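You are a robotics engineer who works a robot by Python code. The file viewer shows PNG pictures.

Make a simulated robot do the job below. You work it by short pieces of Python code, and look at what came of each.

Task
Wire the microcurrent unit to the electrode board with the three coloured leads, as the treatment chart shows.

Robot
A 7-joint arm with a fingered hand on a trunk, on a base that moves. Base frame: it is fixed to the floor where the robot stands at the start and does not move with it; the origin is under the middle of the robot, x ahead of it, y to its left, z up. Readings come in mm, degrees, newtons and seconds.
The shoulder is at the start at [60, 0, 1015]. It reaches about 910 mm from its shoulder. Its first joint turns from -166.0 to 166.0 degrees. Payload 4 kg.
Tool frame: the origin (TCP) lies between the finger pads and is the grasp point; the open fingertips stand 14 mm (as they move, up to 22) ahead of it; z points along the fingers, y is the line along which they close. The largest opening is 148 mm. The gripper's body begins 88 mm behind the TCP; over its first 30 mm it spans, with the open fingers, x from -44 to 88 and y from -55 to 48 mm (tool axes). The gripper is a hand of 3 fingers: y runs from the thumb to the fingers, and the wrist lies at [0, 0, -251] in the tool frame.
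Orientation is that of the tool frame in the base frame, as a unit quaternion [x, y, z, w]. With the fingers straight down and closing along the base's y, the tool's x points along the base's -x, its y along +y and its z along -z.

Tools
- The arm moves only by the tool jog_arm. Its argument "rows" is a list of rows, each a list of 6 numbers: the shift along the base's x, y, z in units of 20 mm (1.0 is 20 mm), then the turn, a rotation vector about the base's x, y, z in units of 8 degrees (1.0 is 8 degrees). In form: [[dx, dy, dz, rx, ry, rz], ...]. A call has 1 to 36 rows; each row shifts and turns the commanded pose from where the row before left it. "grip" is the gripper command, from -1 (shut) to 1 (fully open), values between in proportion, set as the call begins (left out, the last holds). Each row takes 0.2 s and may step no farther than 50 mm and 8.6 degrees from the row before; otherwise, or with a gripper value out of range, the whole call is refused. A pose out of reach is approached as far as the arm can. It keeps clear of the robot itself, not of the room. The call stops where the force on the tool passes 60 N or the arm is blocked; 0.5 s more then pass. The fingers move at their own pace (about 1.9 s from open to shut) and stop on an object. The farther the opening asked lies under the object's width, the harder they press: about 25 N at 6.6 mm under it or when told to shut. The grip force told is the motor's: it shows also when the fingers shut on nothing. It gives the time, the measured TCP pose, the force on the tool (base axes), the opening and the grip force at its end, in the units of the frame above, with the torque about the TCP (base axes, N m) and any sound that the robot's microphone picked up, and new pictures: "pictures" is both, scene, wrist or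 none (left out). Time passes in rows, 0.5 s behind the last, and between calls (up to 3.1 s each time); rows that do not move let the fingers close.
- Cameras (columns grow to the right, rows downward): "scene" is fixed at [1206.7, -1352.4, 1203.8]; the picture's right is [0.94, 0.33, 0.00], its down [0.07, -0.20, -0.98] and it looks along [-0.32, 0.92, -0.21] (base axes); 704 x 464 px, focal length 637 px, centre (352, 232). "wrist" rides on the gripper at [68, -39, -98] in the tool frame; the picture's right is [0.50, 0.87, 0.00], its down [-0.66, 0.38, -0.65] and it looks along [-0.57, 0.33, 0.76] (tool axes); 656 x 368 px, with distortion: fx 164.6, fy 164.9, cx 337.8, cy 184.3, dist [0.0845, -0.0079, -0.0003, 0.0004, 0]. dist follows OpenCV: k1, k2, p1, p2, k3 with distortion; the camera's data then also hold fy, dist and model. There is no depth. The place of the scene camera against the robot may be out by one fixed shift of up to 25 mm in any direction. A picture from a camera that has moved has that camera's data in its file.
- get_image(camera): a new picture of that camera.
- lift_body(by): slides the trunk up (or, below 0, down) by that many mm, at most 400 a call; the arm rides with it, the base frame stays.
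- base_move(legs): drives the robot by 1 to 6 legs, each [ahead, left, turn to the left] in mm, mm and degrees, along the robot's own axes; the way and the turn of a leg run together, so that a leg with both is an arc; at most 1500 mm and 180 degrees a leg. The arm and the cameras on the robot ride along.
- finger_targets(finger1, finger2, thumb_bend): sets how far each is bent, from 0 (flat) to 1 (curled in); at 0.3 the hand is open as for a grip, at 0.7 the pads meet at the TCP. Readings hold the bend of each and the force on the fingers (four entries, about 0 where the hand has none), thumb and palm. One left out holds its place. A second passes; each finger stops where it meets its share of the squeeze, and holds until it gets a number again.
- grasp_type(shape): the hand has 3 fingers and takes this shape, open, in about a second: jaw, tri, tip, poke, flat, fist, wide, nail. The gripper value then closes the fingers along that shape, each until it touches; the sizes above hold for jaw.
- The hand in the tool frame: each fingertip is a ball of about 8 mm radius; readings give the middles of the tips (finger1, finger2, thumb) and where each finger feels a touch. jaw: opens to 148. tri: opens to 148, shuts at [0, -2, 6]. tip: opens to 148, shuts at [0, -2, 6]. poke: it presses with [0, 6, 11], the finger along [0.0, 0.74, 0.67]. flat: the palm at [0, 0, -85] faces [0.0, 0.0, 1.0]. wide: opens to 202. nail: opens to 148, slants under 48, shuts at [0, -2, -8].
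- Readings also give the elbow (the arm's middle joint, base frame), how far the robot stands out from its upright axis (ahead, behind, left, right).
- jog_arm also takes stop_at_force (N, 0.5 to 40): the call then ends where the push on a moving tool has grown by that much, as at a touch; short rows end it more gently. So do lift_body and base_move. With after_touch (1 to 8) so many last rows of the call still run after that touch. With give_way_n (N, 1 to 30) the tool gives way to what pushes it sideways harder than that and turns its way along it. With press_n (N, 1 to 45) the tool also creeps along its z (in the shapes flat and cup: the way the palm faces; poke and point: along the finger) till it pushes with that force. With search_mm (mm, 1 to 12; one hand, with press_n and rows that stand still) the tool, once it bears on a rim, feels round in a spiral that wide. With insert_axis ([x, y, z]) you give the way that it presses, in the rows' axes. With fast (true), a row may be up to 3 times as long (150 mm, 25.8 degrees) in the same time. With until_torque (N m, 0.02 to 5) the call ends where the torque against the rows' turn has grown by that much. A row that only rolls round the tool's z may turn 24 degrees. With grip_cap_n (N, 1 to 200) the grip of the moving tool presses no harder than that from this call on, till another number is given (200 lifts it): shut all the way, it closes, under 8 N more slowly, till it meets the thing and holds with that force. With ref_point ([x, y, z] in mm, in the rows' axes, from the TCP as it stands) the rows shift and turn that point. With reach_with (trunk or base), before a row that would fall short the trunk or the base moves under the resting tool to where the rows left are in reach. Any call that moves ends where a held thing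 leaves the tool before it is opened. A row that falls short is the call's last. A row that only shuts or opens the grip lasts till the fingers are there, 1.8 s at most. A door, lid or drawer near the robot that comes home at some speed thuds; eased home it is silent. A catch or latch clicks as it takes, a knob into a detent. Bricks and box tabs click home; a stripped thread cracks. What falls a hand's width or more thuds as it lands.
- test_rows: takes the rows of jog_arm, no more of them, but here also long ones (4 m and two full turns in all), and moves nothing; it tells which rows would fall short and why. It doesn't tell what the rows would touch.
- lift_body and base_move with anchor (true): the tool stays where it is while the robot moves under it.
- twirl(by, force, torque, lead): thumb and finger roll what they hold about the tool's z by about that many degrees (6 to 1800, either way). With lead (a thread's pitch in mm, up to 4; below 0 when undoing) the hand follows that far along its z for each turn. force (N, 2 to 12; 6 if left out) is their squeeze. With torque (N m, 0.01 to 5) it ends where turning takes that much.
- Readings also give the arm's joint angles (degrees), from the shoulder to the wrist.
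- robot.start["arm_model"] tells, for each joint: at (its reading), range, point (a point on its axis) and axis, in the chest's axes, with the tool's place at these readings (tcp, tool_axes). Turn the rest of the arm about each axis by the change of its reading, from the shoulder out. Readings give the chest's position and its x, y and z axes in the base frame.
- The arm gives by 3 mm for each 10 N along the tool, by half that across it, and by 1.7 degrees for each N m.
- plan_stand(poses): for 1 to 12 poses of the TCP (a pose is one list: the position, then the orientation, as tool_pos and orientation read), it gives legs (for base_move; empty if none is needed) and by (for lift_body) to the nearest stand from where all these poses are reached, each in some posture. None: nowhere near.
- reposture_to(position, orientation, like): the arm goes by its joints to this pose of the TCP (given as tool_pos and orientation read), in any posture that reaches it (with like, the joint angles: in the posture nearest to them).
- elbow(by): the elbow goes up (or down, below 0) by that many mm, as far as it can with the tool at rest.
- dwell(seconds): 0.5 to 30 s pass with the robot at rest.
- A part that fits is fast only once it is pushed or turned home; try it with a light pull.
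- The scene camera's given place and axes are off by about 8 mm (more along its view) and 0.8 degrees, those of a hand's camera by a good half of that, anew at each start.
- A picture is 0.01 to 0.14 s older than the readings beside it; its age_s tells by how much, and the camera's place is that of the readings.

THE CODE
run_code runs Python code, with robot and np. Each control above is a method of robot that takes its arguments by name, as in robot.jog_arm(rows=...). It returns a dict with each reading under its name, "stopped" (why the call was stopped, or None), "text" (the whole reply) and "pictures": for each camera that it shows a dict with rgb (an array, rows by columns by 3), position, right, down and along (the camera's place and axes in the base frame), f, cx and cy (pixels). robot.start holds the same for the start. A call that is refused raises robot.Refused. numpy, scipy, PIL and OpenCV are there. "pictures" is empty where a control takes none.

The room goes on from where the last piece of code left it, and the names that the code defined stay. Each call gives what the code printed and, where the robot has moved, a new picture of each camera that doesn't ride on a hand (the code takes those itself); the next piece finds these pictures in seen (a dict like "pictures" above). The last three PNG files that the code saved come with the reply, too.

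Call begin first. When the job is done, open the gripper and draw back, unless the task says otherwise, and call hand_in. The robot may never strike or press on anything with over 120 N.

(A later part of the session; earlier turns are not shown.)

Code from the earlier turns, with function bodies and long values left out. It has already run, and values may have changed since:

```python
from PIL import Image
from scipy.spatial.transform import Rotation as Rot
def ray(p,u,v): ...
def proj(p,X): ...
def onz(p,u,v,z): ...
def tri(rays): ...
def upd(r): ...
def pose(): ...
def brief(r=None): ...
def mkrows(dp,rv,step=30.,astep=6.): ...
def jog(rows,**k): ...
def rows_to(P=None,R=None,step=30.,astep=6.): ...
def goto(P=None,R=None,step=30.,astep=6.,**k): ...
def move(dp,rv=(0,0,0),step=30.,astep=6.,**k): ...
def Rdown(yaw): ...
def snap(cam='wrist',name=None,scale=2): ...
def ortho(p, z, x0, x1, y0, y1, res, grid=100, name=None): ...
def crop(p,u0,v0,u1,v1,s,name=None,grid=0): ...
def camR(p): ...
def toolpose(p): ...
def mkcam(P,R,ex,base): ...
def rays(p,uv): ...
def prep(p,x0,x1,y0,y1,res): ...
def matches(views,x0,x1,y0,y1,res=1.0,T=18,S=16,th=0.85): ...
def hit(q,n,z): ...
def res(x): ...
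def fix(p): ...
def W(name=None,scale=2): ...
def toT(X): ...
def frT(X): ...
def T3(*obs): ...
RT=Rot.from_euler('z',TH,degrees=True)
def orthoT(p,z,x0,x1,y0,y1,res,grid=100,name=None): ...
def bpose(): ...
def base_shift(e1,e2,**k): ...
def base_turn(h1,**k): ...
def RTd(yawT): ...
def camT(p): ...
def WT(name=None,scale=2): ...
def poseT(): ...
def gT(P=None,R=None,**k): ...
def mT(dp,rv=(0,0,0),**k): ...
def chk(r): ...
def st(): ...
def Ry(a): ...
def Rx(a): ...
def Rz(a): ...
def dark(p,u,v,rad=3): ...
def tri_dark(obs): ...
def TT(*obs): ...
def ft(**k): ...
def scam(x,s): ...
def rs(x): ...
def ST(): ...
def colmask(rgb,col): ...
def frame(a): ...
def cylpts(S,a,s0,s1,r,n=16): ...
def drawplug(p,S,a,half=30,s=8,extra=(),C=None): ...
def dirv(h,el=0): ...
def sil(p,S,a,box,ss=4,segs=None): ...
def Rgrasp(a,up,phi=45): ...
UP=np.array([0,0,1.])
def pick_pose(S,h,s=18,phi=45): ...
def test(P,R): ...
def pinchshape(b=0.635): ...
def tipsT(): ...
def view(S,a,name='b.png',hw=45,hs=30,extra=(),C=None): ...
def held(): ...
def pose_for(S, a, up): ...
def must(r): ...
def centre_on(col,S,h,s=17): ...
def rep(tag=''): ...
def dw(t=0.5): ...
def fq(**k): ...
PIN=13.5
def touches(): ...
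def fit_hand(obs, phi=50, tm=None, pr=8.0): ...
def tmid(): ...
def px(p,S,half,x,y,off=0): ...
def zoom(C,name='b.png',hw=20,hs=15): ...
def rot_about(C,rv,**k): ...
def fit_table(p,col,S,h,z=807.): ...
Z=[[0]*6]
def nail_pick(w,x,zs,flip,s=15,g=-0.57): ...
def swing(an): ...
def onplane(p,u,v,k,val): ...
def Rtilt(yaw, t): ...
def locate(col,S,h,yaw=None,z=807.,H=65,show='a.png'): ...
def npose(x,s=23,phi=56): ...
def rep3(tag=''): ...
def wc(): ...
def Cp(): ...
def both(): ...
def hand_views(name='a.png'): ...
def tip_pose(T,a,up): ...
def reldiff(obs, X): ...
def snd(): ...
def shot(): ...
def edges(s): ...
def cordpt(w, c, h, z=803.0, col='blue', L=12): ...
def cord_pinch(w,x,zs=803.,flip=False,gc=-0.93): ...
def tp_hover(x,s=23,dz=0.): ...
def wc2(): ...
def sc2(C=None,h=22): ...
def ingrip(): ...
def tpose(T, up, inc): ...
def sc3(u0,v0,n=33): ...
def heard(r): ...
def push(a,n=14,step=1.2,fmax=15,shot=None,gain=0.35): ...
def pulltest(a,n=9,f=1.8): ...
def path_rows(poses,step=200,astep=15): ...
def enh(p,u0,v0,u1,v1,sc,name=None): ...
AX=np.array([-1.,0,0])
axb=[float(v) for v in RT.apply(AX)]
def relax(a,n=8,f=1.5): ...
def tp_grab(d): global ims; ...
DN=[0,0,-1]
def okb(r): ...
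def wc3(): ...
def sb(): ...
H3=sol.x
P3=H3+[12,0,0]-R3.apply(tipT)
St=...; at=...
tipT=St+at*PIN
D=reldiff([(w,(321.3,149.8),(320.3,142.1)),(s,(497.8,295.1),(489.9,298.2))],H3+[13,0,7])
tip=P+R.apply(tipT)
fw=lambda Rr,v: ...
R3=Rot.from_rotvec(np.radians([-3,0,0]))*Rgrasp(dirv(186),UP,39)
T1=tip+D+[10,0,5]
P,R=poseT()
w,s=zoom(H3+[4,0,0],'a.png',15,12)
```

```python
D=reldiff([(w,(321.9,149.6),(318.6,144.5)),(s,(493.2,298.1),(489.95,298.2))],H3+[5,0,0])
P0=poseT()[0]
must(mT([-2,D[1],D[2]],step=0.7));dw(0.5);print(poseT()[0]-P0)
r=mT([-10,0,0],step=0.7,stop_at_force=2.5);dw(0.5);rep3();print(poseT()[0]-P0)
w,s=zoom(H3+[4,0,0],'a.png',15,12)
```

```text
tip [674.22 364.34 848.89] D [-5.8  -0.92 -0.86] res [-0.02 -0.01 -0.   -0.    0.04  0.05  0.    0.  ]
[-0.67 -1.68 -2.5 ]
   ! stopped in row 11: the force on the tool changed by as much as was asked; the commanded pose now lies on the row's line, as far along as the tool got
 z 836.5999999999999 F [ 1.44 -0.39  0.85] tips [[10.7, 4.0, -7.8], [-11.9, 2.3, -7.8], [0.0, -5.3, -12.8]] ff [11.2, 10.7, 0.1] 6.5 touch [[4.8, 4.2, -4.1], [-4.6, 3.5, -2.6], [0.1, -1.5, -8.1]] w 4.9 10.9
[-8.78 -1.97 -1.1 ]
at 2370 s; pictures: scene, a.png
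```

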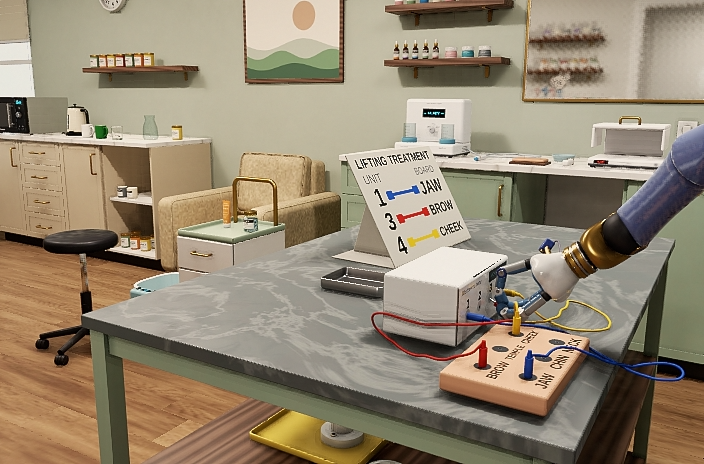

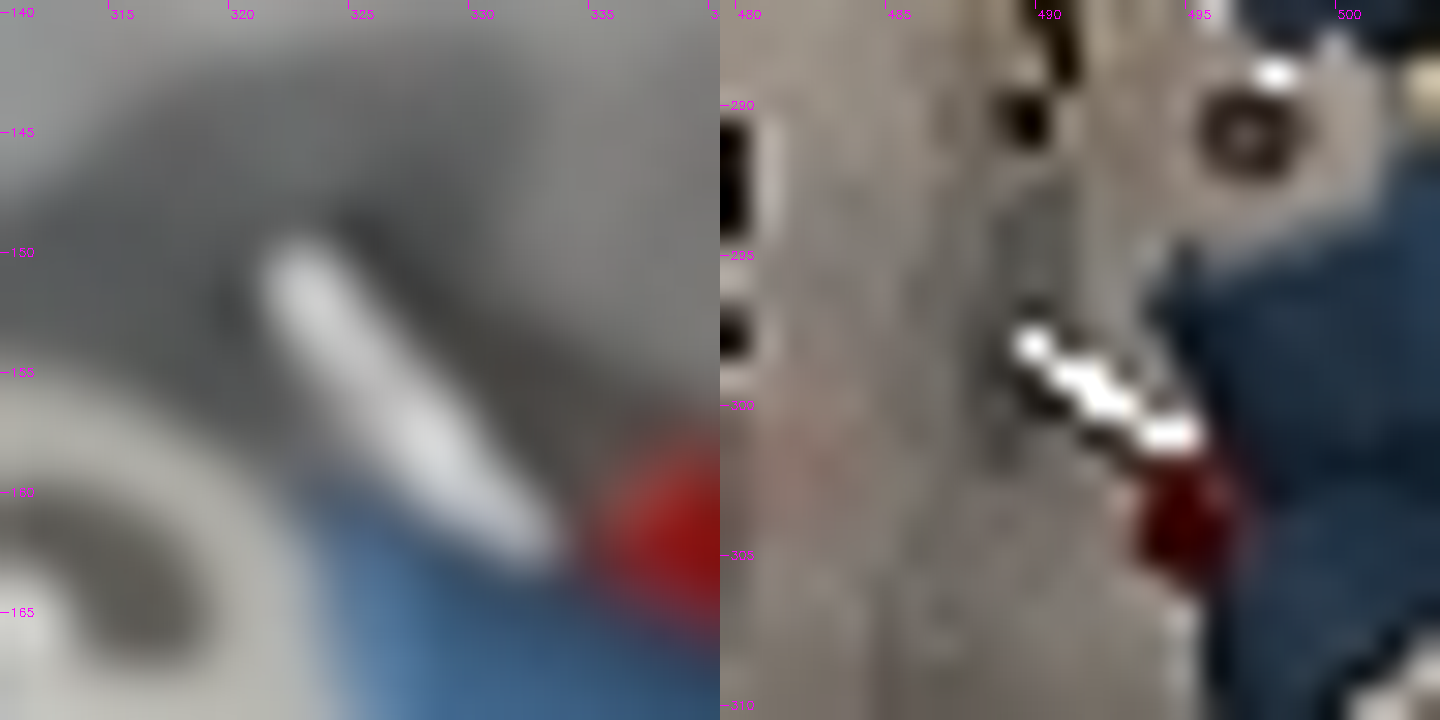

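```python
ims=[];sims=[]
for i in range(3):
    r=jog(mkrows(RT.apply([0,0.7,2.7]),np.zeros(3),0.8)+Z,press_n=3,insert_axis=axb);snd();dw(0.5);rep3(i);print(poseT()[0]);wc2();sc3(482,284)
Image.fromarray(np.vstack([np.hstack(ims),np.hstack(sims)])).save('a.png')
```

```text
0 z 837.8999999999999 F [ 4.45 -1.42 -1.62] tips [[10.5, 4.5, -7.8], [-11.9, 2.3, -7.8], [0.3, -3.9, -12.6]] ff [12.1, 11.6, 0.1] 5.7 touch [[3.9, 3.5, -3.4], [-4.9, 3.5, -3.6], [-0.4, 0.0, -9.2]] w 3.6 11.3
[687.39 360.13 837.9 ]
1 z 840.5999999999999 F [ 3.55 -1.23 -0.84] tips [[9.6, 5.6, -7.3], [-11.1, 1.8, -7.3], [0.8, -4.1, -12.1]] ff [12.3, 11.8, 0.1] 6.9 touch [[4.8, 5.2, -3.8], [-5.9, 2.8, -3.4], [1.5, 0.8, -6.5]] w 2.0 10.7
[688.39 362.19 840.6 ]
2 z 844.2999999999998 F [ 3.17 -1.42 -2.  ] tips [[9.6, 5.6, -7.3], [-11.1, 1.8, -7.3], [0.8, -4.1, -12.1]] ff [12.7, 12.6, 0.0] 5.2 touch [[4.6, 4.9, -3.1], [-6.1, 3.9, -2.8], [0.4, 1.3, -6.1]] w 1.4 10.7
[688.   361.59 844.3 ]
at 2375 s; pictures: scene, a.png
```

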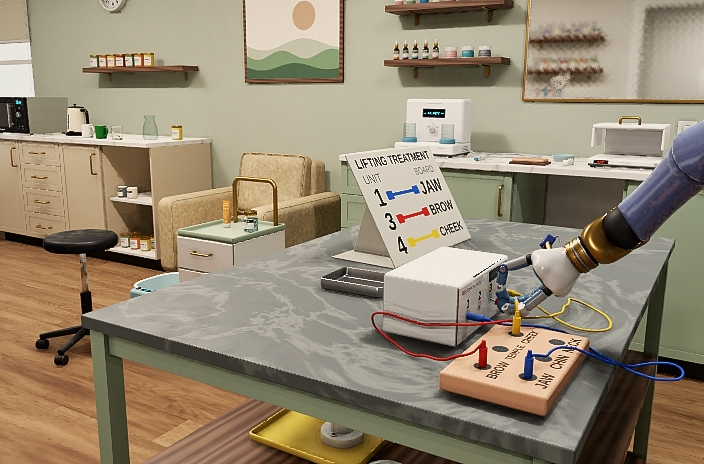

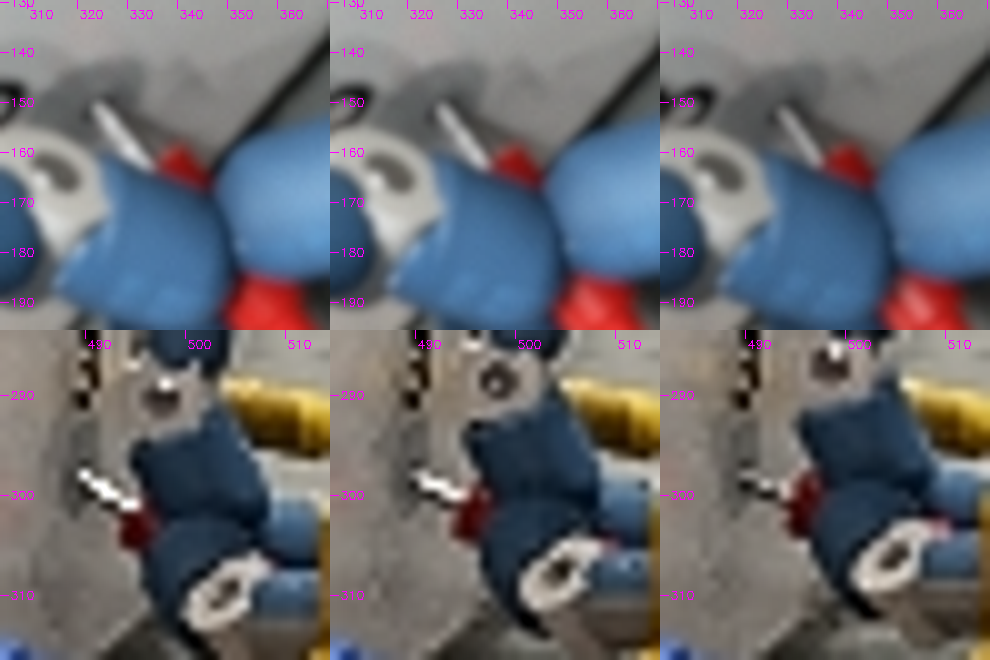

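```python
ims=[];sims=[]
for i in range(2):
    r=jog(mkrows(RT.apply([0,0.2,3.0]),RT.apply([0,-1.5,0]),0.8)+Z,press_n=4,insert_axis=axb);snd();dw(0.5);rep3(i);print(poseT()[0],poseT()[1].apply([0,0,1]));wc2();sc3(482,284)
Image.fromarray(np.vstack([np.hstack(ims),np.hstack(sims)])).resize((1056,1056)).save('a.png')
```

```text
0 z 845.9999999999999 F [ 3.11 -1.09 -1.79] tips [[9.6, 5.6, -7.3], [-11.7, 2.8, -7.1], [0.8, -4.1, -12.1]] ff [12.9, 12.2, 0.0] 0.0 touch [[4.5, 5.4, -3.8], [-6.4, 3.7, -1.4], None] w 1.1 10.7
[687.55 361.8  846.  ] [-0.76 -0.12 -0.64]
1 z 851.1999999999999 F [ 3.38 -0.52 -1.38] tips [[9.6, 5.6, -7.3], [-11.7, 2.8, -7.1], [-0.1, -2.5, -12.1]] ff [12.7, 11.7, 0.0] 0.0 touch [[4.7, 4.9, -3.1], [-6.6, 2.7, -2.0], None] w 1.0 10.9
[686.21 362.85 851.2 ] [-0.75 -0.12 -0.65]
at 2379 s; pictures: scene, a.png
```

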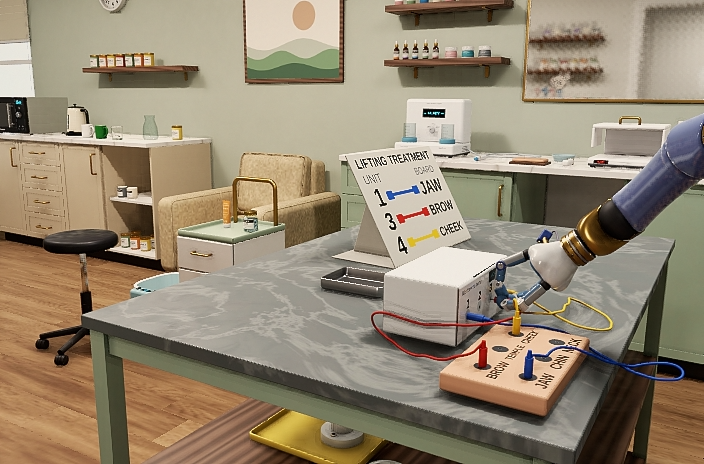

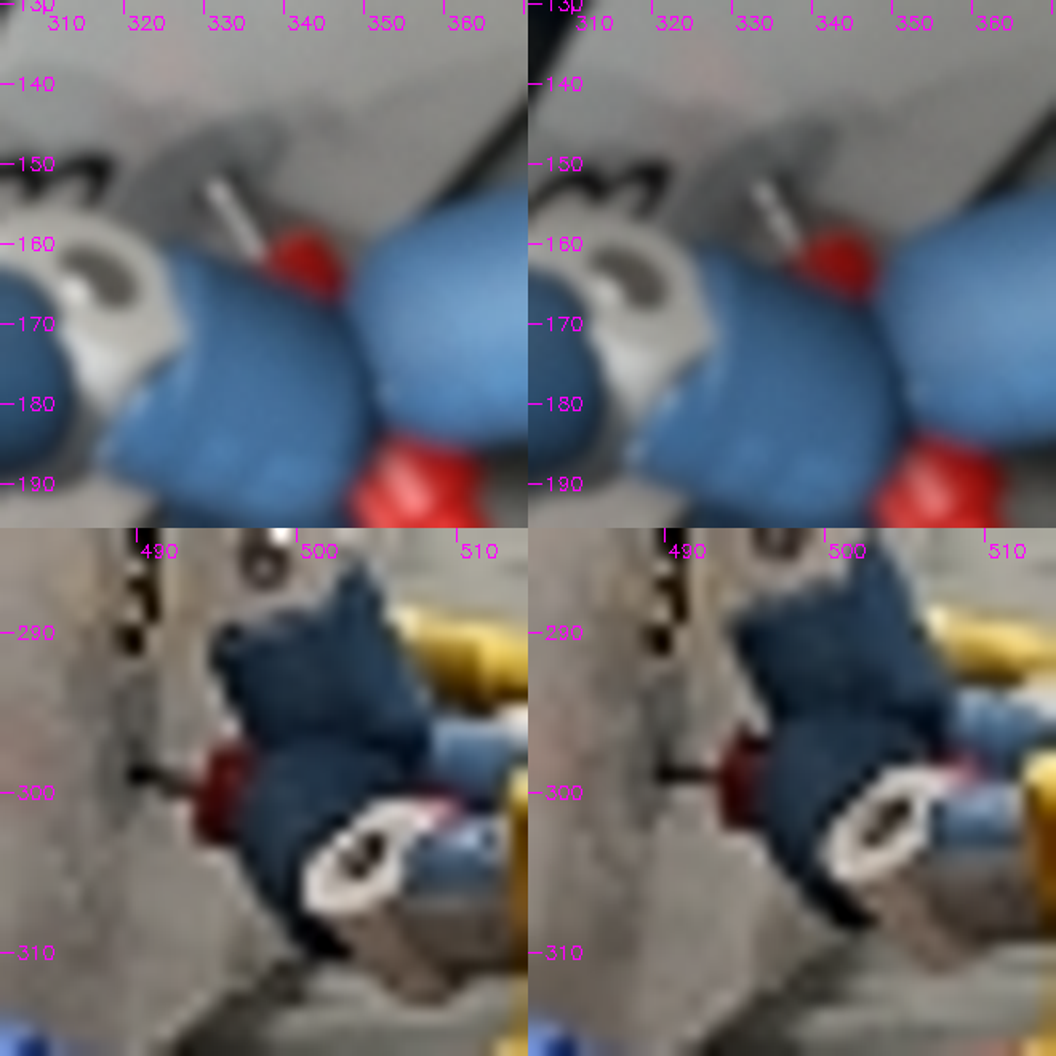

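```python
ims=[];sims=[]
got=push(AX,n=5,fmax=7.3,gain=0.2,shot=lambda:(wc2(),sc3(482,284)))
Image.fromarray(np.vstack([np.hstack(ims[-4:]),np.hstack(sims[-4:])])).save('a.png');rep3()
```

```text
0 F [ 3.23 -0.48 -1.33] P [684.44 362.47 849.7 ] w 1.0 [12.7, 11.7] 0.1 None 
1 F [ 4.    0.01 -1.07] P [684.9  361.75 849.3 ] w 0.8 [12.7, 11.4] 5.3 [0.9, 0.2, -6.2] 
2 F [ 4.26  0.94 -1.19] P [684.85 361.53 849.1 ] w 0.8 [13.1, 11.1] 5.4 [1.0, 1.9, -6.9] 
3 F [ 7.1  -0.04 -0.7 ] P [684.39 361.75 849.2 ] w 0.7 [13.7, 11.7] 0.0 None 
4 F [ 7.4   0.34 -0.45] P [682.15 362.7  850.1 ] w 0.7 [13.8, 11.7] 0.1 None 
 z 850.0999999999999 F [ 7.4   0.34 -0.45] tips [[9.6, 5.6, -7.3], [-11.7, 2.8, -7.1], [-0.3, -3.2, -12.1]] ff [13.8, 11.7, 0.0] 0.1 touch [[5.1, 5.3, -2.9], [-5.6, 3.7, -0.6], None] w 0.7 10.6
at 2385 s; pictures: scene, a.png
```

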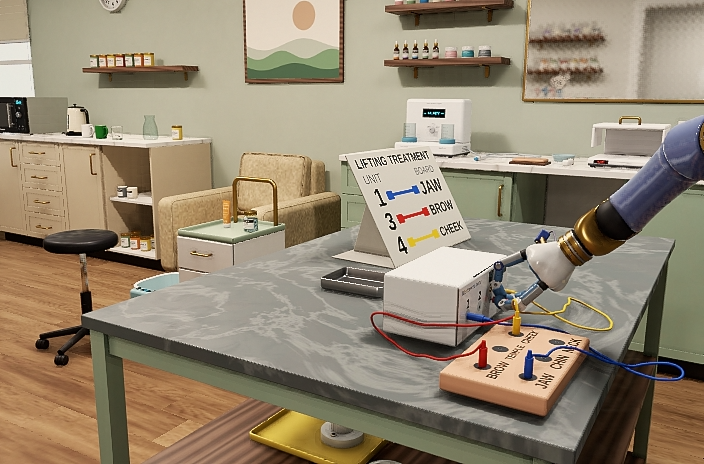

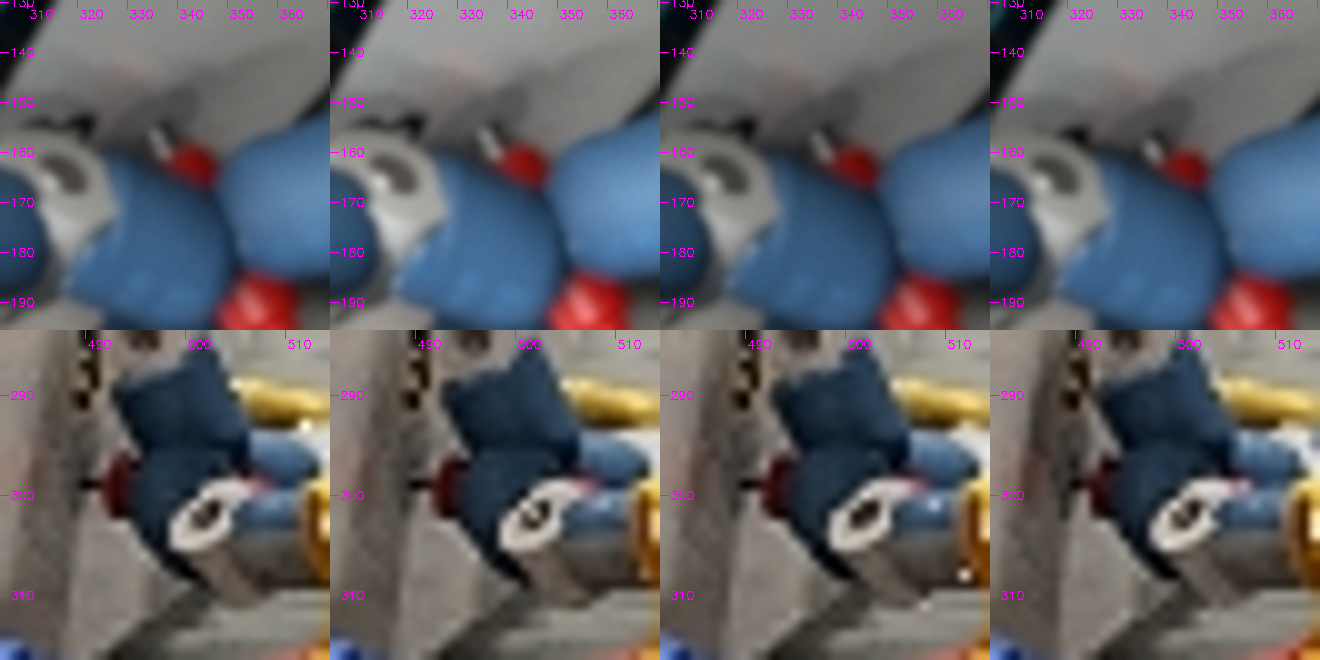

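```python
ims=[];sims=[]
relax(AX);print(poseT()[0])
P,R=poseT();c=R.apply([-1,4,-6])
must(jog(mkrows(np.zeros(3),RT.apply([0,6,0]),1,1.0)+Z*2,ref_point=list(map(float,RT.apply(c)))));dw(0.5);rep3('flat');print(poseT()[0],poseT()[1].apply([0,0,1]));wc2();sc3(482,284)
jog(Z*4,grip=-0.88);dw(0.5);rep3('-.88');wc2();sc3(482,284)
Image.fromarray(np.vstack([np.hstack(ims[-4:]),np.hstack(sims[-4:])])).resize((1056,1056)).save('a.png')
```

```text
relaxed z 849.2999999999998 F [-0.34  1.8   0.43] tips [[10.7, 4.1, -7.3], [-10.5, 1.0, -7.1], [-0.1, -4.3, -11.2]] ff [12.3, 11.2, 0.1] 7.5 touch [[5.7, 5.4, -2.6], [-4.8, 1.9, -0.3], [-0.7, 0.6, -6.4]] w 0.1 10.5
[683.96 363.29 849.3 ]
flat z 850.3999999999999 F [ 1.59 -0.18 -1.46] tips [[10.9, 4.7, -6.6], [-12.2, 1.4, -6.1], [-0.1, -4.3, -11.2]] ff [13.1, 12.2, 0.1] 6.3 touch [[5.1, 5.6, -2.0], [-6.2, 1.7, -1.1], [-1.2, 1.1, -6.6]] w 0.1 11.1
[684.29 360.8  850.4 ] [-0.8  -0.12 -0.58]
-.88 z 850.7999999999998 F [ 0.18 -0.18  1.3 ] tips [[12.4, 7.1, -6.8], [-11.7, 7.4, -8.2], [-0.6, -13.1, -7.4]] ff [3.9, 4.4, 0.1] 1.9 touch [[6.5, 8.3, -2.9], [-6.5, 8.7, -6.4], [0.6, -39.1, -7.3]] w 9.0 0.1
at 2393 s; pictures: scene, a.png
```

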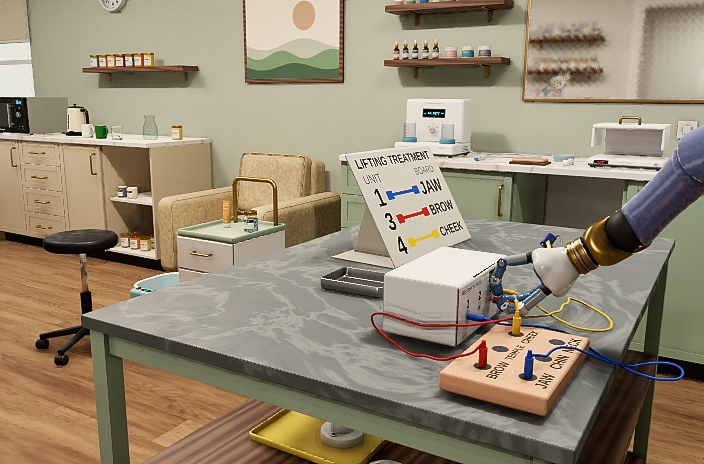

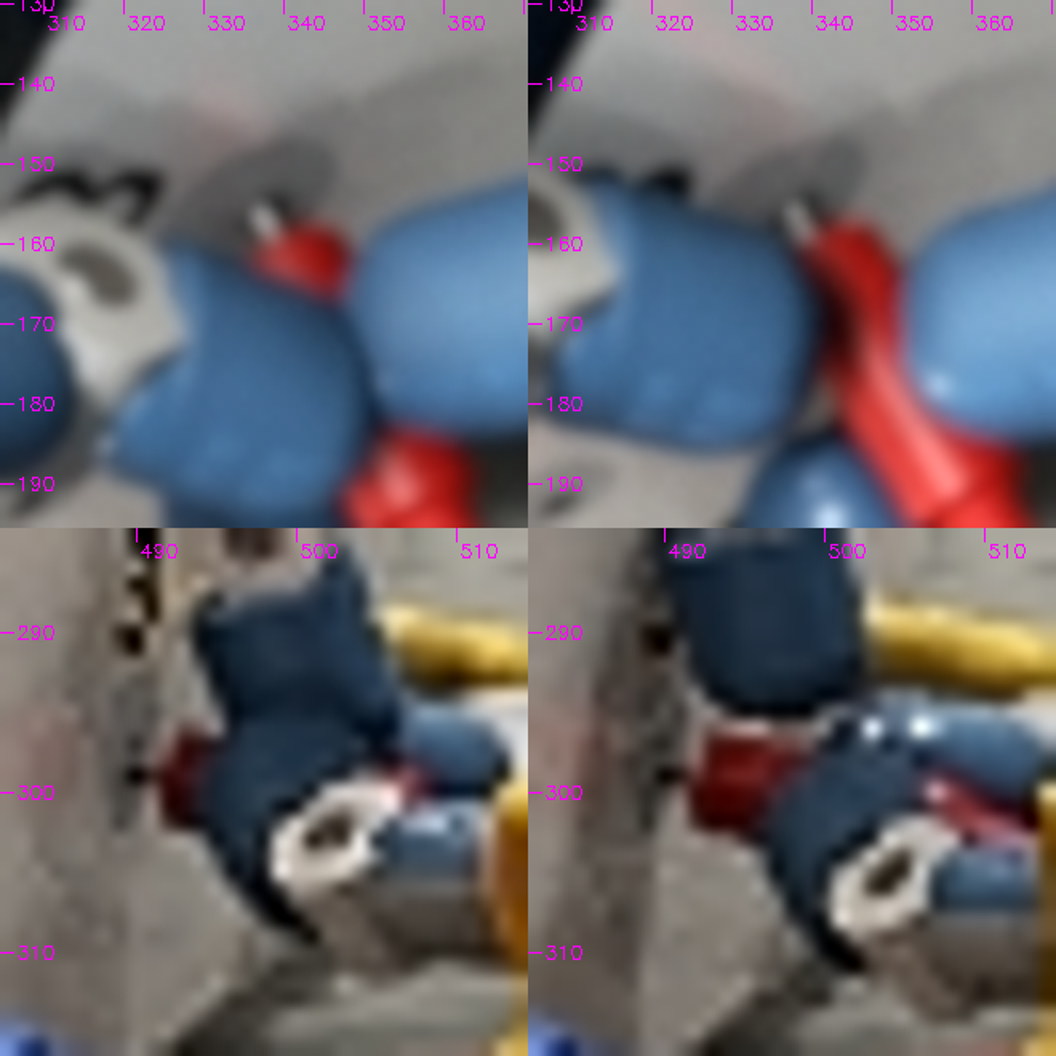

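```python
ims=[];sims=[]
jog(mkrows(RT.apply([2,0,0]),np.zeros(3),2)+Z*3,grip=-0.8);dw(0.5);rep3('-.8');wc2();sc3(482,284)
jog(mkrows(RT.apply([3,0,0]),np.zeros(3),3)+Z*3,grip=-0.75);dw(0.5);rep3('-.75');wc2();sc3(482,284)
R4=Rgrasp(dirv(181),UP,33)
r=gT([695.5,363.3,848.7],R4,step=1.5,astep=1.2,stop_at_force=2);dw(0.5);rep3('placed');print(poseT()[0]);wc2();sc3(482,284)
Image.fromarray(np.vstack([np.hstack(ims[-4:]),np.hstack(sims[-4:])])).save('a.png')
w,s=view(H3+[5.5,0,0],AX,'b.png',36,20)
```

```text
-.8 z 850.3999999999999 F [1.59 0.22 0.41] tips [[12.9, 8.2, -7.5], [-13.3, 7.7, -8.0], [0.3, -16.7, -8.0]] ff [0.8, 1.4, 0.1] 2.1 touch [[5.4, 8.8, -7.5], [-5.3, 9.9, -8.4], [1.3, -41.8, -6.5]] w 14.6 0.0
-.75 z 849.4999999999999 F [-0.77 -0.02  0.46] tips [[14.9, 8.5, -7.9], [-15.0, 9.0, -8.0], [0.4, -17.2, -8.6]] ff [0.1, 0.0, 0.0] 0.1 touch None w 19.5 0.1
placed z 849.6999999999999 F [-0.37  0.87  0.46] tips [[14.9, 8.5, -7.9], [-15.0, 9.0, -8.0], [0.4, -17.2, -8.6]] ff [0.0, 0.0, 0.0] 0.1 touch None w 18.4 0.1
[695.35 362.13 849.7 ]
at 2398 s; pictures: scene, a.png, b.png
```

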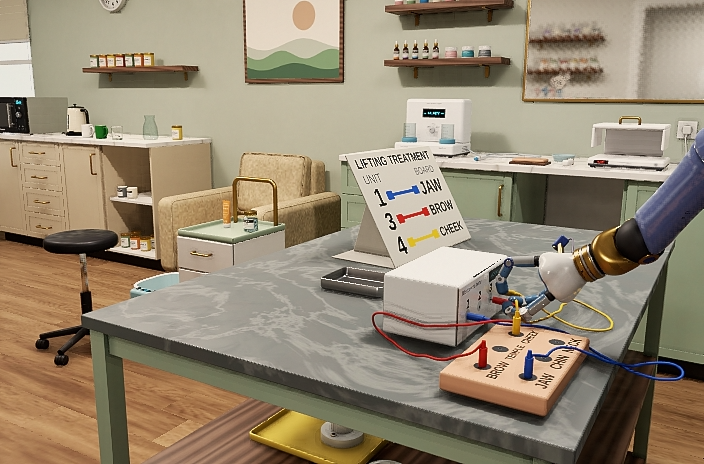

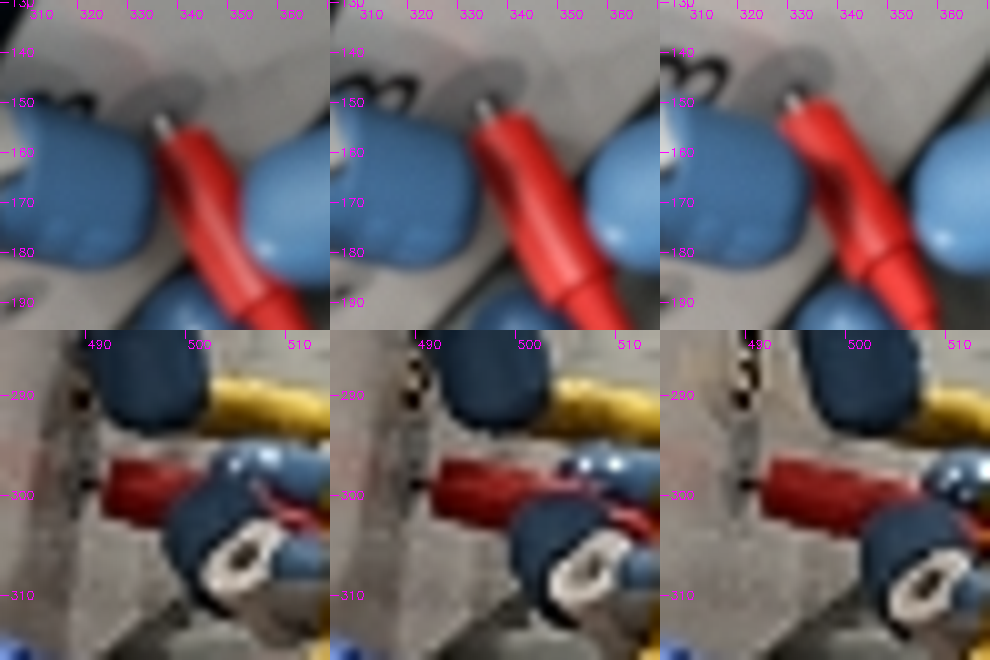

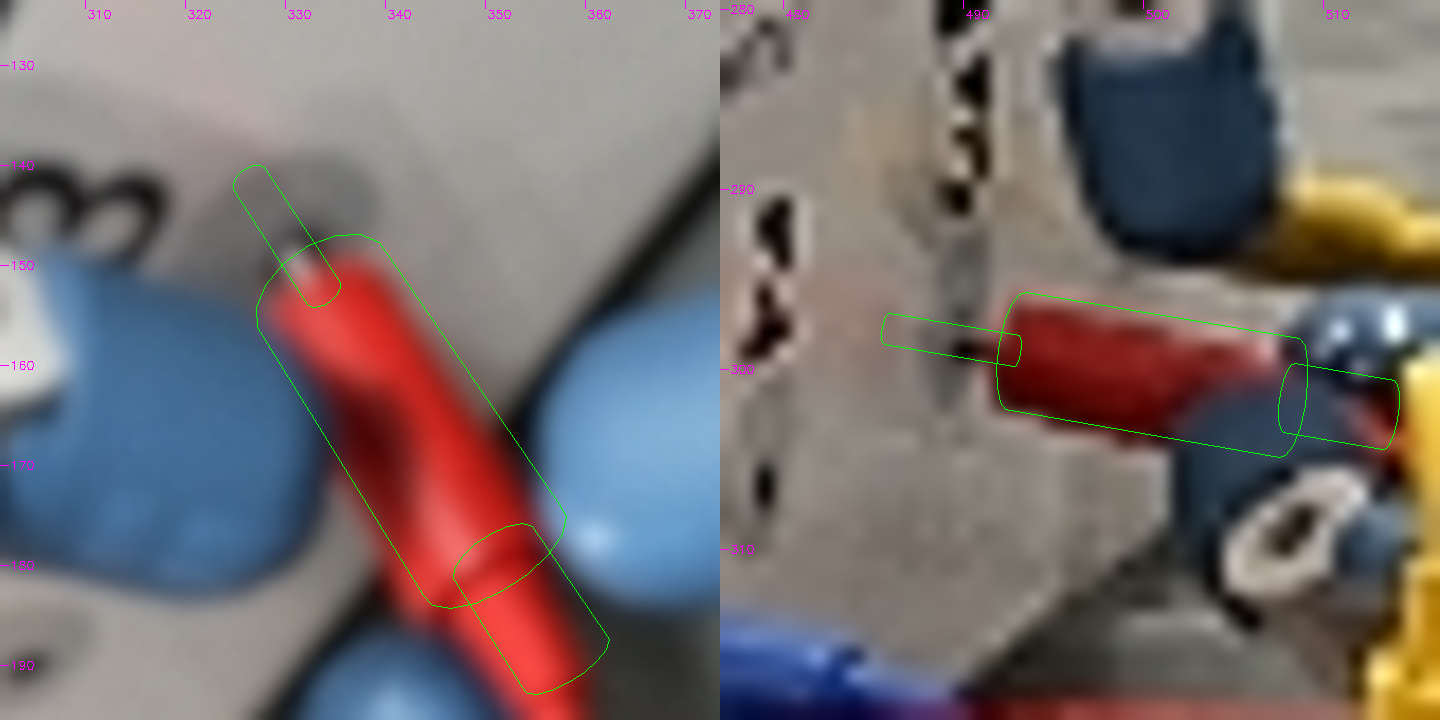

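```python
ims=[];sims=[]
must(mT([0,0.7,-0.6],step=1))
jog(Z*4,grip=-0.84,grip_cap_n=5);rep3('-.84')
jog(Z*5,grip=-1,grip_cap_n=8);rep3('8')
jog(Z*4,grip=-1,grip_cap_n=11);dw(0.5);rep3('11');wc2();sc3(482,284)
got=push(AX,n=12,fmax=12.5,shot=lambda:(wc2(),sc3(482,284)))
Image.fromarray(np.vstack([np.hstack(ims[:1]+ims[-3:]),np.hstack(sims[:1]+sims[-3:])])).save('a.png');rep3();print(got)
```

```text
-.84 z 850.6999999999999 F [ 0.21 -0.05  0.46] tips [[12.0, 7.7, -6.6], [-12.5, 7.1, -7.6], [-0.1, -14.0, -7.7]] ff [0.0, 1.6, 0.1] 0.0 touch [None, [-7.0, 5.7, -3.1], None] w 11.4 0.0
8 z 849.6999999999999 F [ 2.22 -0.07  0.95] tips [[9.7, 6.0, -7.2], [-13.5, 7.1, -6.5], [0.0, -8.1, -9.6]] ff [7.7, 7.9, 0.0] 6.4 touch [[3.6, 7.2, 0.1], [-6.9, 7.1, -0.3], [-1.6, -2.8, -0.9]] w 4.1 8.5
11 z 849.6999999999999 F [2.39 0.02 0.66] tips [[10.0, 5.0, -6.8], [-13.5, 7.1, -6.5], [0.0, -8.1, -9.6]] ff [10.5, 10.4, 0.1] 9.5 touch [[3.4, 7.1, 0.4], [-7.1, 7.0, -0.1], [-2.3, -2.7, -1.1]] w 4.1 11.2
0 F [ 4.68 -0.5   0.7 ] P [696.52 364.32 849.8 ] w 4.1 [10.8, 10.7] 9.0 [-1.9, -2.9, -1.8] 
1 F [ 5.98 -0.42  0.71] P [696.15 364.14 849.8 ] w 4.2 [11.1, 11.6] 8.8 [-1.8, -2.9, -1.6] 
2 F [ 7.6  -0.14  0.46] P [695.97 365.94 850.  ] w 4.5 [11.7, 12.6] 8.9 [-2.0, -1.6, -2.0] 
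3 F [ 8.8  -0.08  0.96] P [695.81 365.3  849.9 ] w 4.6 [11.9, 13.5] 9.1 [-2.1, -2.1, -2.2] 
4 F [ 9.6  -0.08  1.2 ] P [694.17 364.33 850.8 ] w 4.8 [12.1, 14.9] 9.3 [-1.3, -2.1, -1.9] 
5 F [11.25 -0.31  0.83] P [693.88 364.27 850.9 ] w 4.8 [12.4, 15.1] 9.1 [-2.1, -2.5, -2.0] 
6 F [11.3  -0.21  0.23] P [691.97 364.58 850.3 ] w 4.8 [12.7, 15.7] 8.6 [-1.8, -0.6, -3.0] 
7 F [9.1  0.21 0.79] P [689.06 363.86 851.1 ] w 4.7 [11.5, 15.4] 9.2 [-2.1, -0.6, -2.7] 
   ! heard: snap
8 F [ 9.16 -0.22  0.63] P [689.26 363.39 850.9 ] w 4.7 [11.1, 15.3] 9.1 [-2.2, -0.4, -3.4] SNAP
 z 850.8999999999999 F [ 9.16 -0.22  0.63] tips [[11.7, 4.0, -7.0], [-12.2, 7.3, -8.3], [0.0, -7.3, -9.9]] ff [11.1, 15.3, 0.0] 9.1 touch [[4.2, 6.4, 0.2], [-7.6, 7.2, -1.6], [-2.2, -0.4, -3.4]] w 4.7 11.4
True
at 2414 s; pictures: scene, a.png
```

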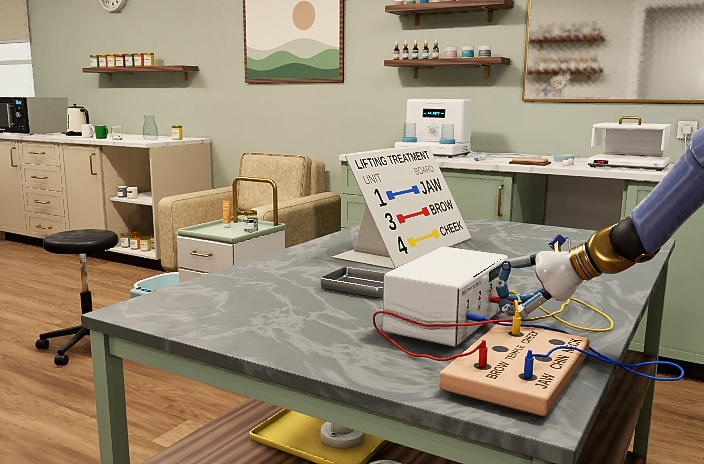

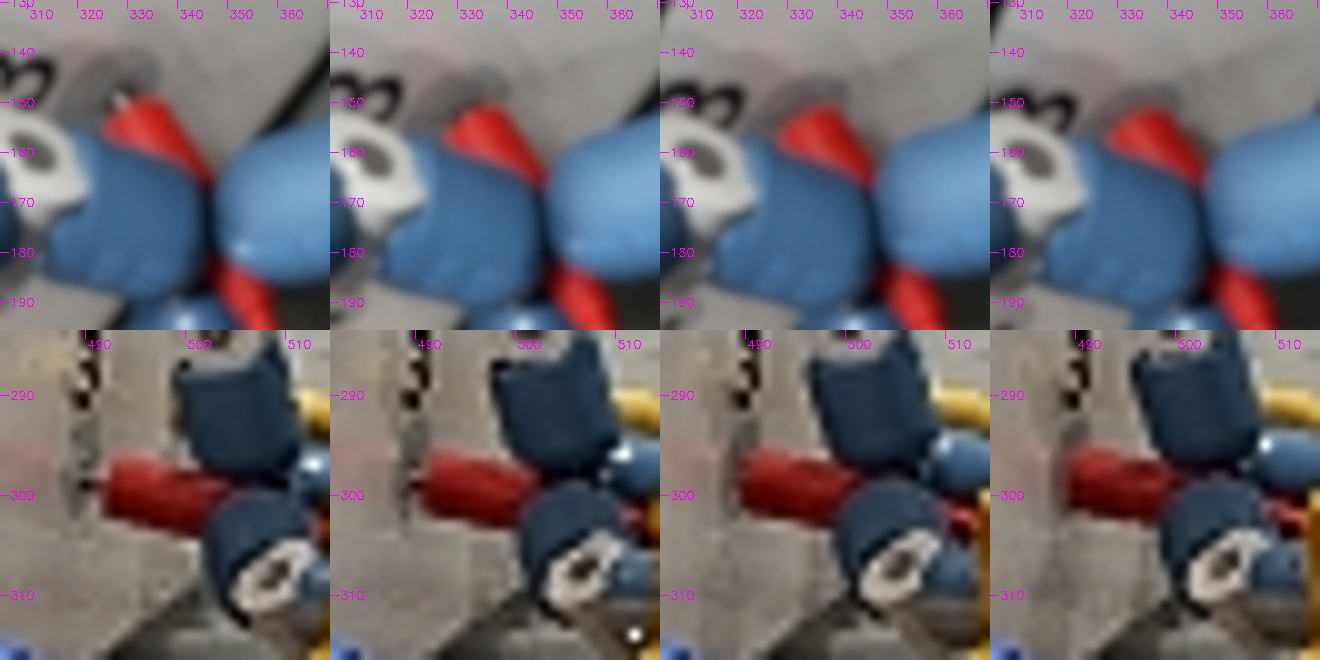

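```python
ims=[];sims=[]
push(AX,n=2,fmax=11);wc2();sc3(482,284)
pulltest(AX,n=11);wc2();sc3(482,284)
mT([-1.0,0,0],step=1)
jog(mkrows(RT.apply([1.5,0,0]),np.zeros(3),2)+Z*3,grip=-0.86)
jog(mkrows(RT.apply([3,0,0]),np.zeros(3),3)+Z*4,grip=-0.68);dw(0.5);rep3('open');wc2();sc3(482,284)
Image.fromarray(np.vstack([np.hstack(ims),np.hstack(sims)])).save('a.png')
w=WT();Image.fromarray(w['rgb']).resize((1312,736)).save('w.png');print(poseT()[0])
```

```text
0 F [8.43 0.11 0.54] P [687.6 365.9 851.2] w 4.7 [11.3, 15.1] 9.0 [-1.2, -1.1, -2.9] 
1 F [11.03 -0.27  0.59] P [687.42 366.27 851.4 ] w 4.7 [11.6, 15.9] 8.8 [-0.4, -1.2, -3.7] 
0 [8.97 0.29 0.3 ] [687.46 366.08 851.4 ]
1 [ 5.33  2.04 -0.08] [687.6 365.9 851.4]
2 [1.59 2.63 0.58] [687.39 364.02 851.4 ]
3 [0.63 1.04 0.59] [687.58 364.06 851.4 ]
4 [-1.76  1.32  0.7 ] [688.27 363.69 851.3 ]
5 [-3.81  1.49  1.05] [688.8 363.6 851.1]
open z 849.8999999999999 F [-0.21  0.22  0.1 ] tips [[16.6, 10.0, -7.4], [-17.1, 10.2, -6.5], [-0.6, -20.7, -8.1]] ff [0.1, 0.0, 0.0] 0.0 touch None w 23.8 0.0
[695.57 364.94 849.9 ]
at 2426 s; pictures: scene, a.png, w.png
```

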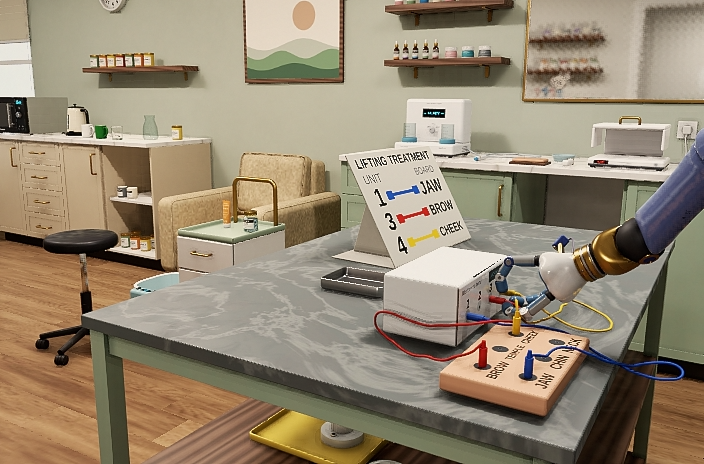

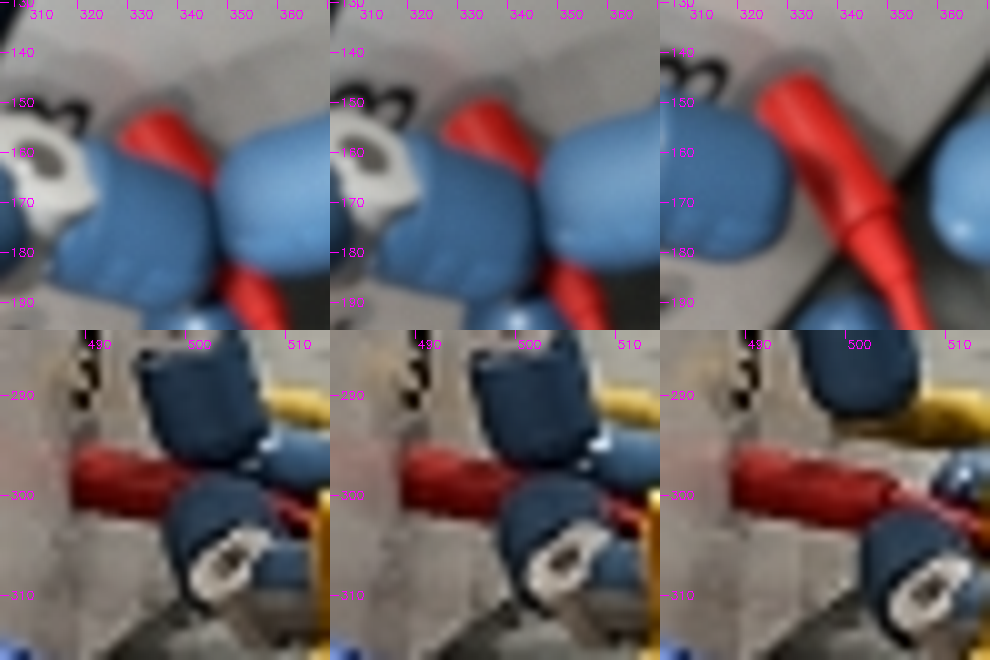

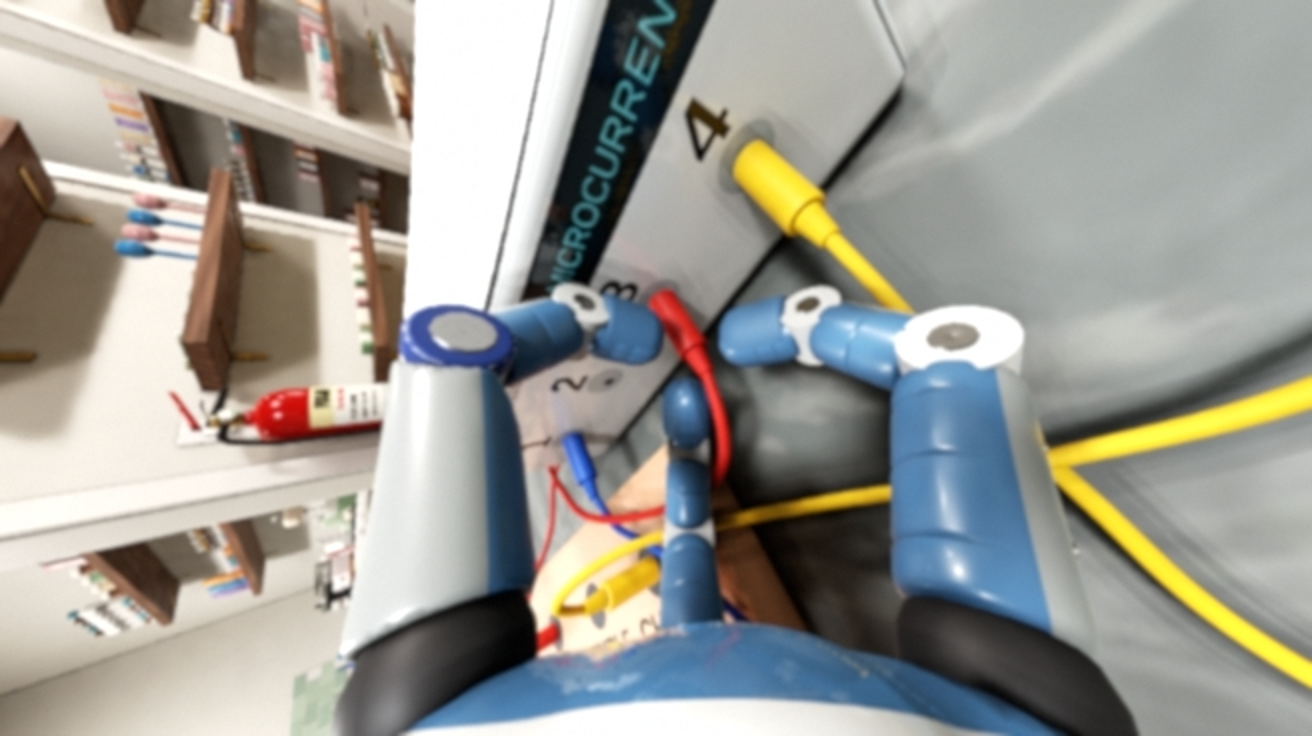

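```python
r=mT([3,0,25],step=2,stop_at_force=2);dw(0.5);rep3('up1')
if not r['stopped']:
    r=mT([15,0,75],step=4,stop_at_force=2);dw(1);rep3('up2')
w=WT();Image.fromarray(w['rgb']).resize((1312,736)).save('w.png')
s=ST();Image.fromarray(crop(s,350,230,700,420,4,None,20)).save('b.png')
```

```text
up1 z 876.4999999999999 F [ 0.22 -0.02  0.21] tips [[16.6, 10.0, -7.4], [-17.1, 10.2, -8.6], [-0.6, -20.7, -8.1]] ff [0.1, 0.0, 0.0] 0.1 touch None w 24.4 0.1
up2 z 949.4999999999999 F [0.02 0.1  0.05] tips [[16.6, 10.0, -7.4], [-17.1, 10.2, -8.6], [-0.6, -20.7, -8.1]] ff [0.1, 0.0, 0.0] 0.1 touch None w 24.1 0.0
at 2434 s; pictures: scene, w.png, b.png
```

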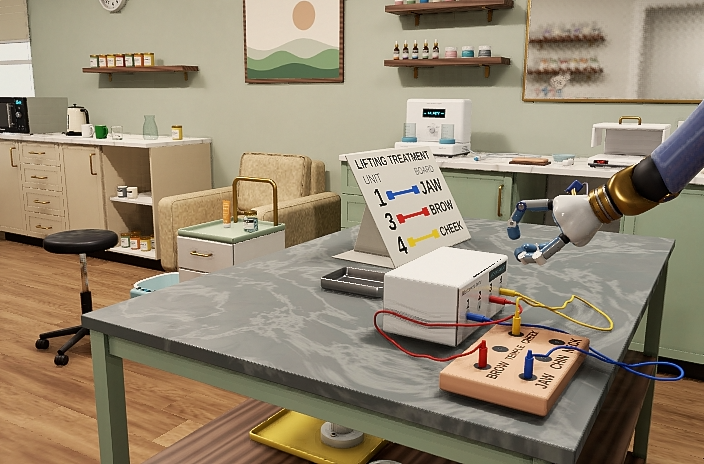

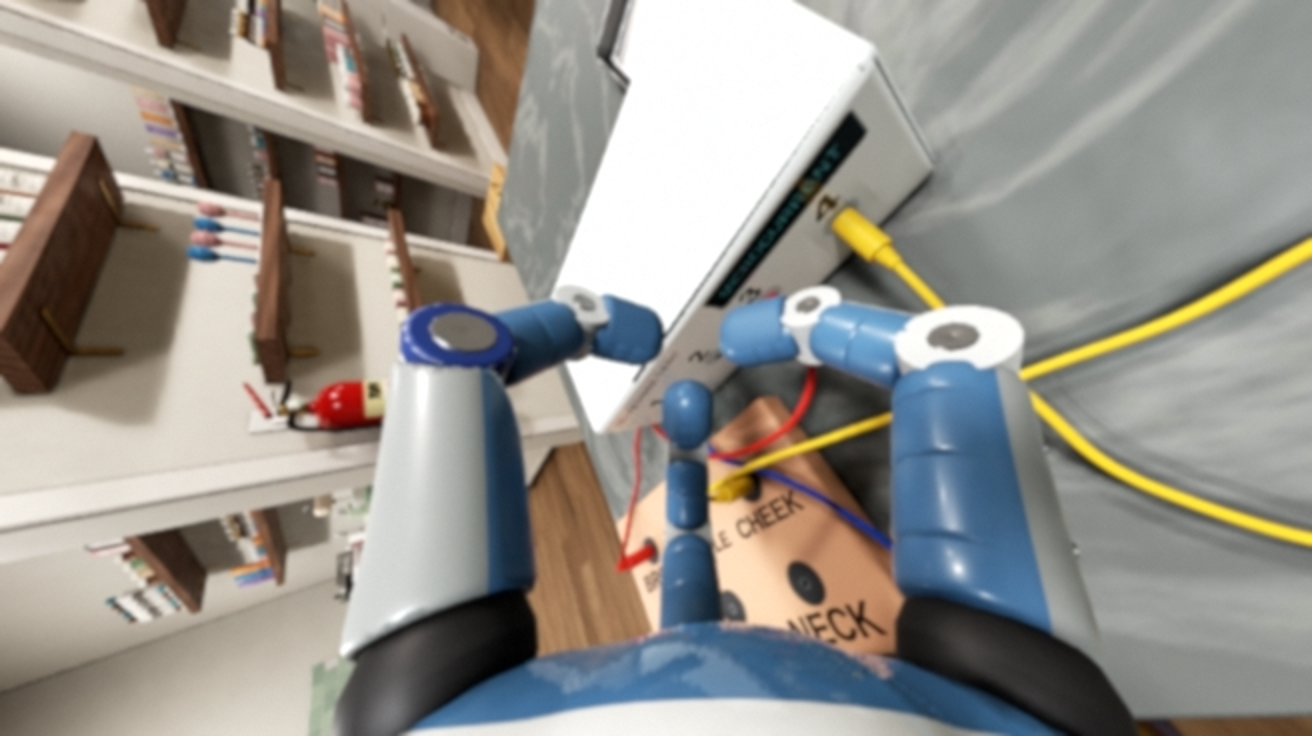

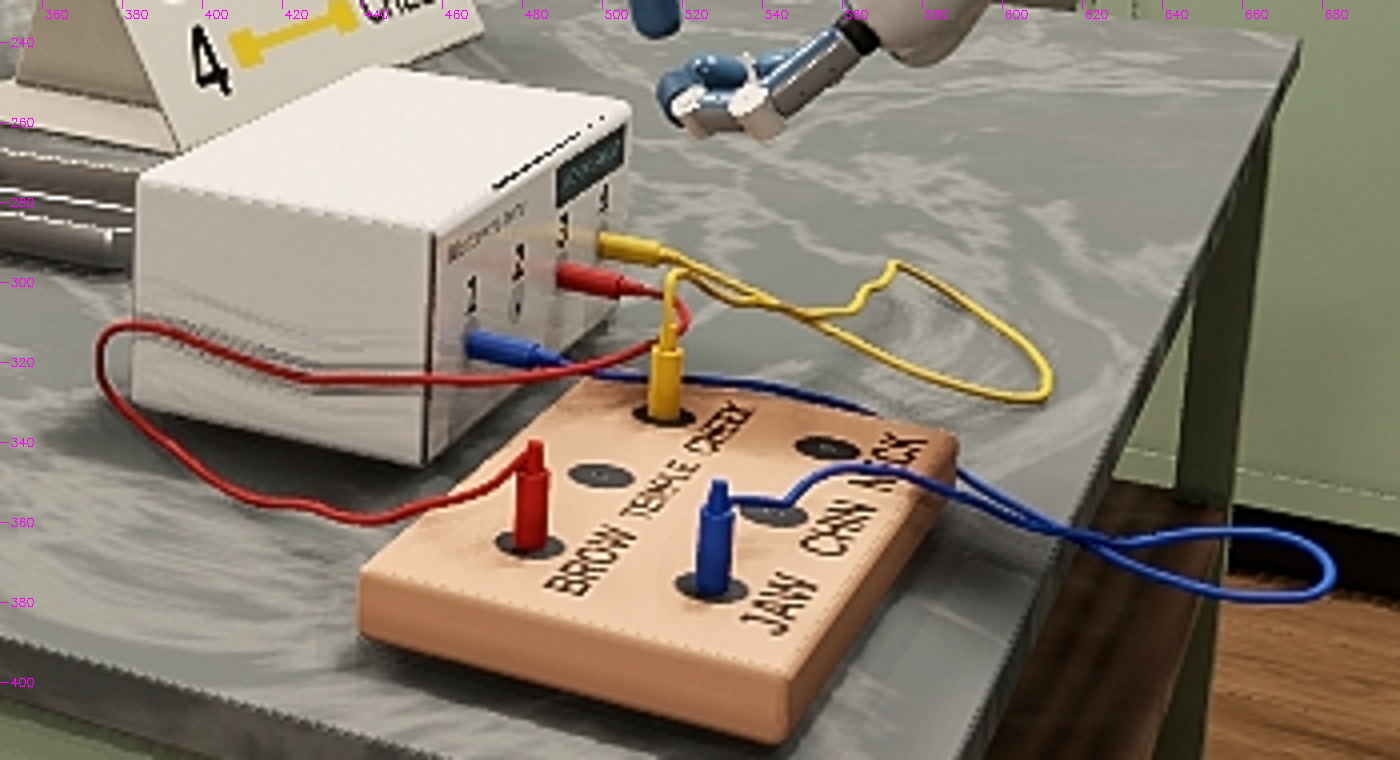

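```python
must(gT([760,300,990],Rgrasp(dirv(180),UP,60),step=10,astep=4))
jog(Z*10,grip=1,grip_cap_n=200)
must(gT([745,250,985],Rdown(165),step=10,astep=5));dw();st()
w=WT();s=ST();Image.fromarray(w['rgb']).resize((1312,736)).save('w.png')
seat={'1':(H3+[0,-110,0],AX),'3':(H3,AX),'4':(H3+[0,55,0],AX),'BROW':(np.array([746,106.5,831.8]),DN),'JAW':(np.array([811,105.7,831.8]),DN),'CHEEK':(np.array([748,257.3,831.8]),DN)}
row1=[drawplug(w,S,a,20,6) for S,a in seat.values()];row2=[drawplug(s,S,a,20,6) for S,a in seat.values()]
Image.fromarray(np.vstack([np.hstack(row1),np.hstack(row2)])).save('a.png')
s0=robot.start['pictures']['scene']['rgb']
Image.fromarray(np.vstack([s0[120:464,60:704],s['rgb'][120:464,60:704]])).resize((1288,1376)).save('b.png')
```

```text
P [743.64 251.35 985.1 ] z [ 0.  0. -1.] F [-0.03  0.24 -0.52] w 147.3 gf 0.1 J [-10.0, 43.4, -7.2, 55.9, 4.9, 80.8, 64.7]
at 2444 s; pictures: scene, w.png, a.png, b.png
```

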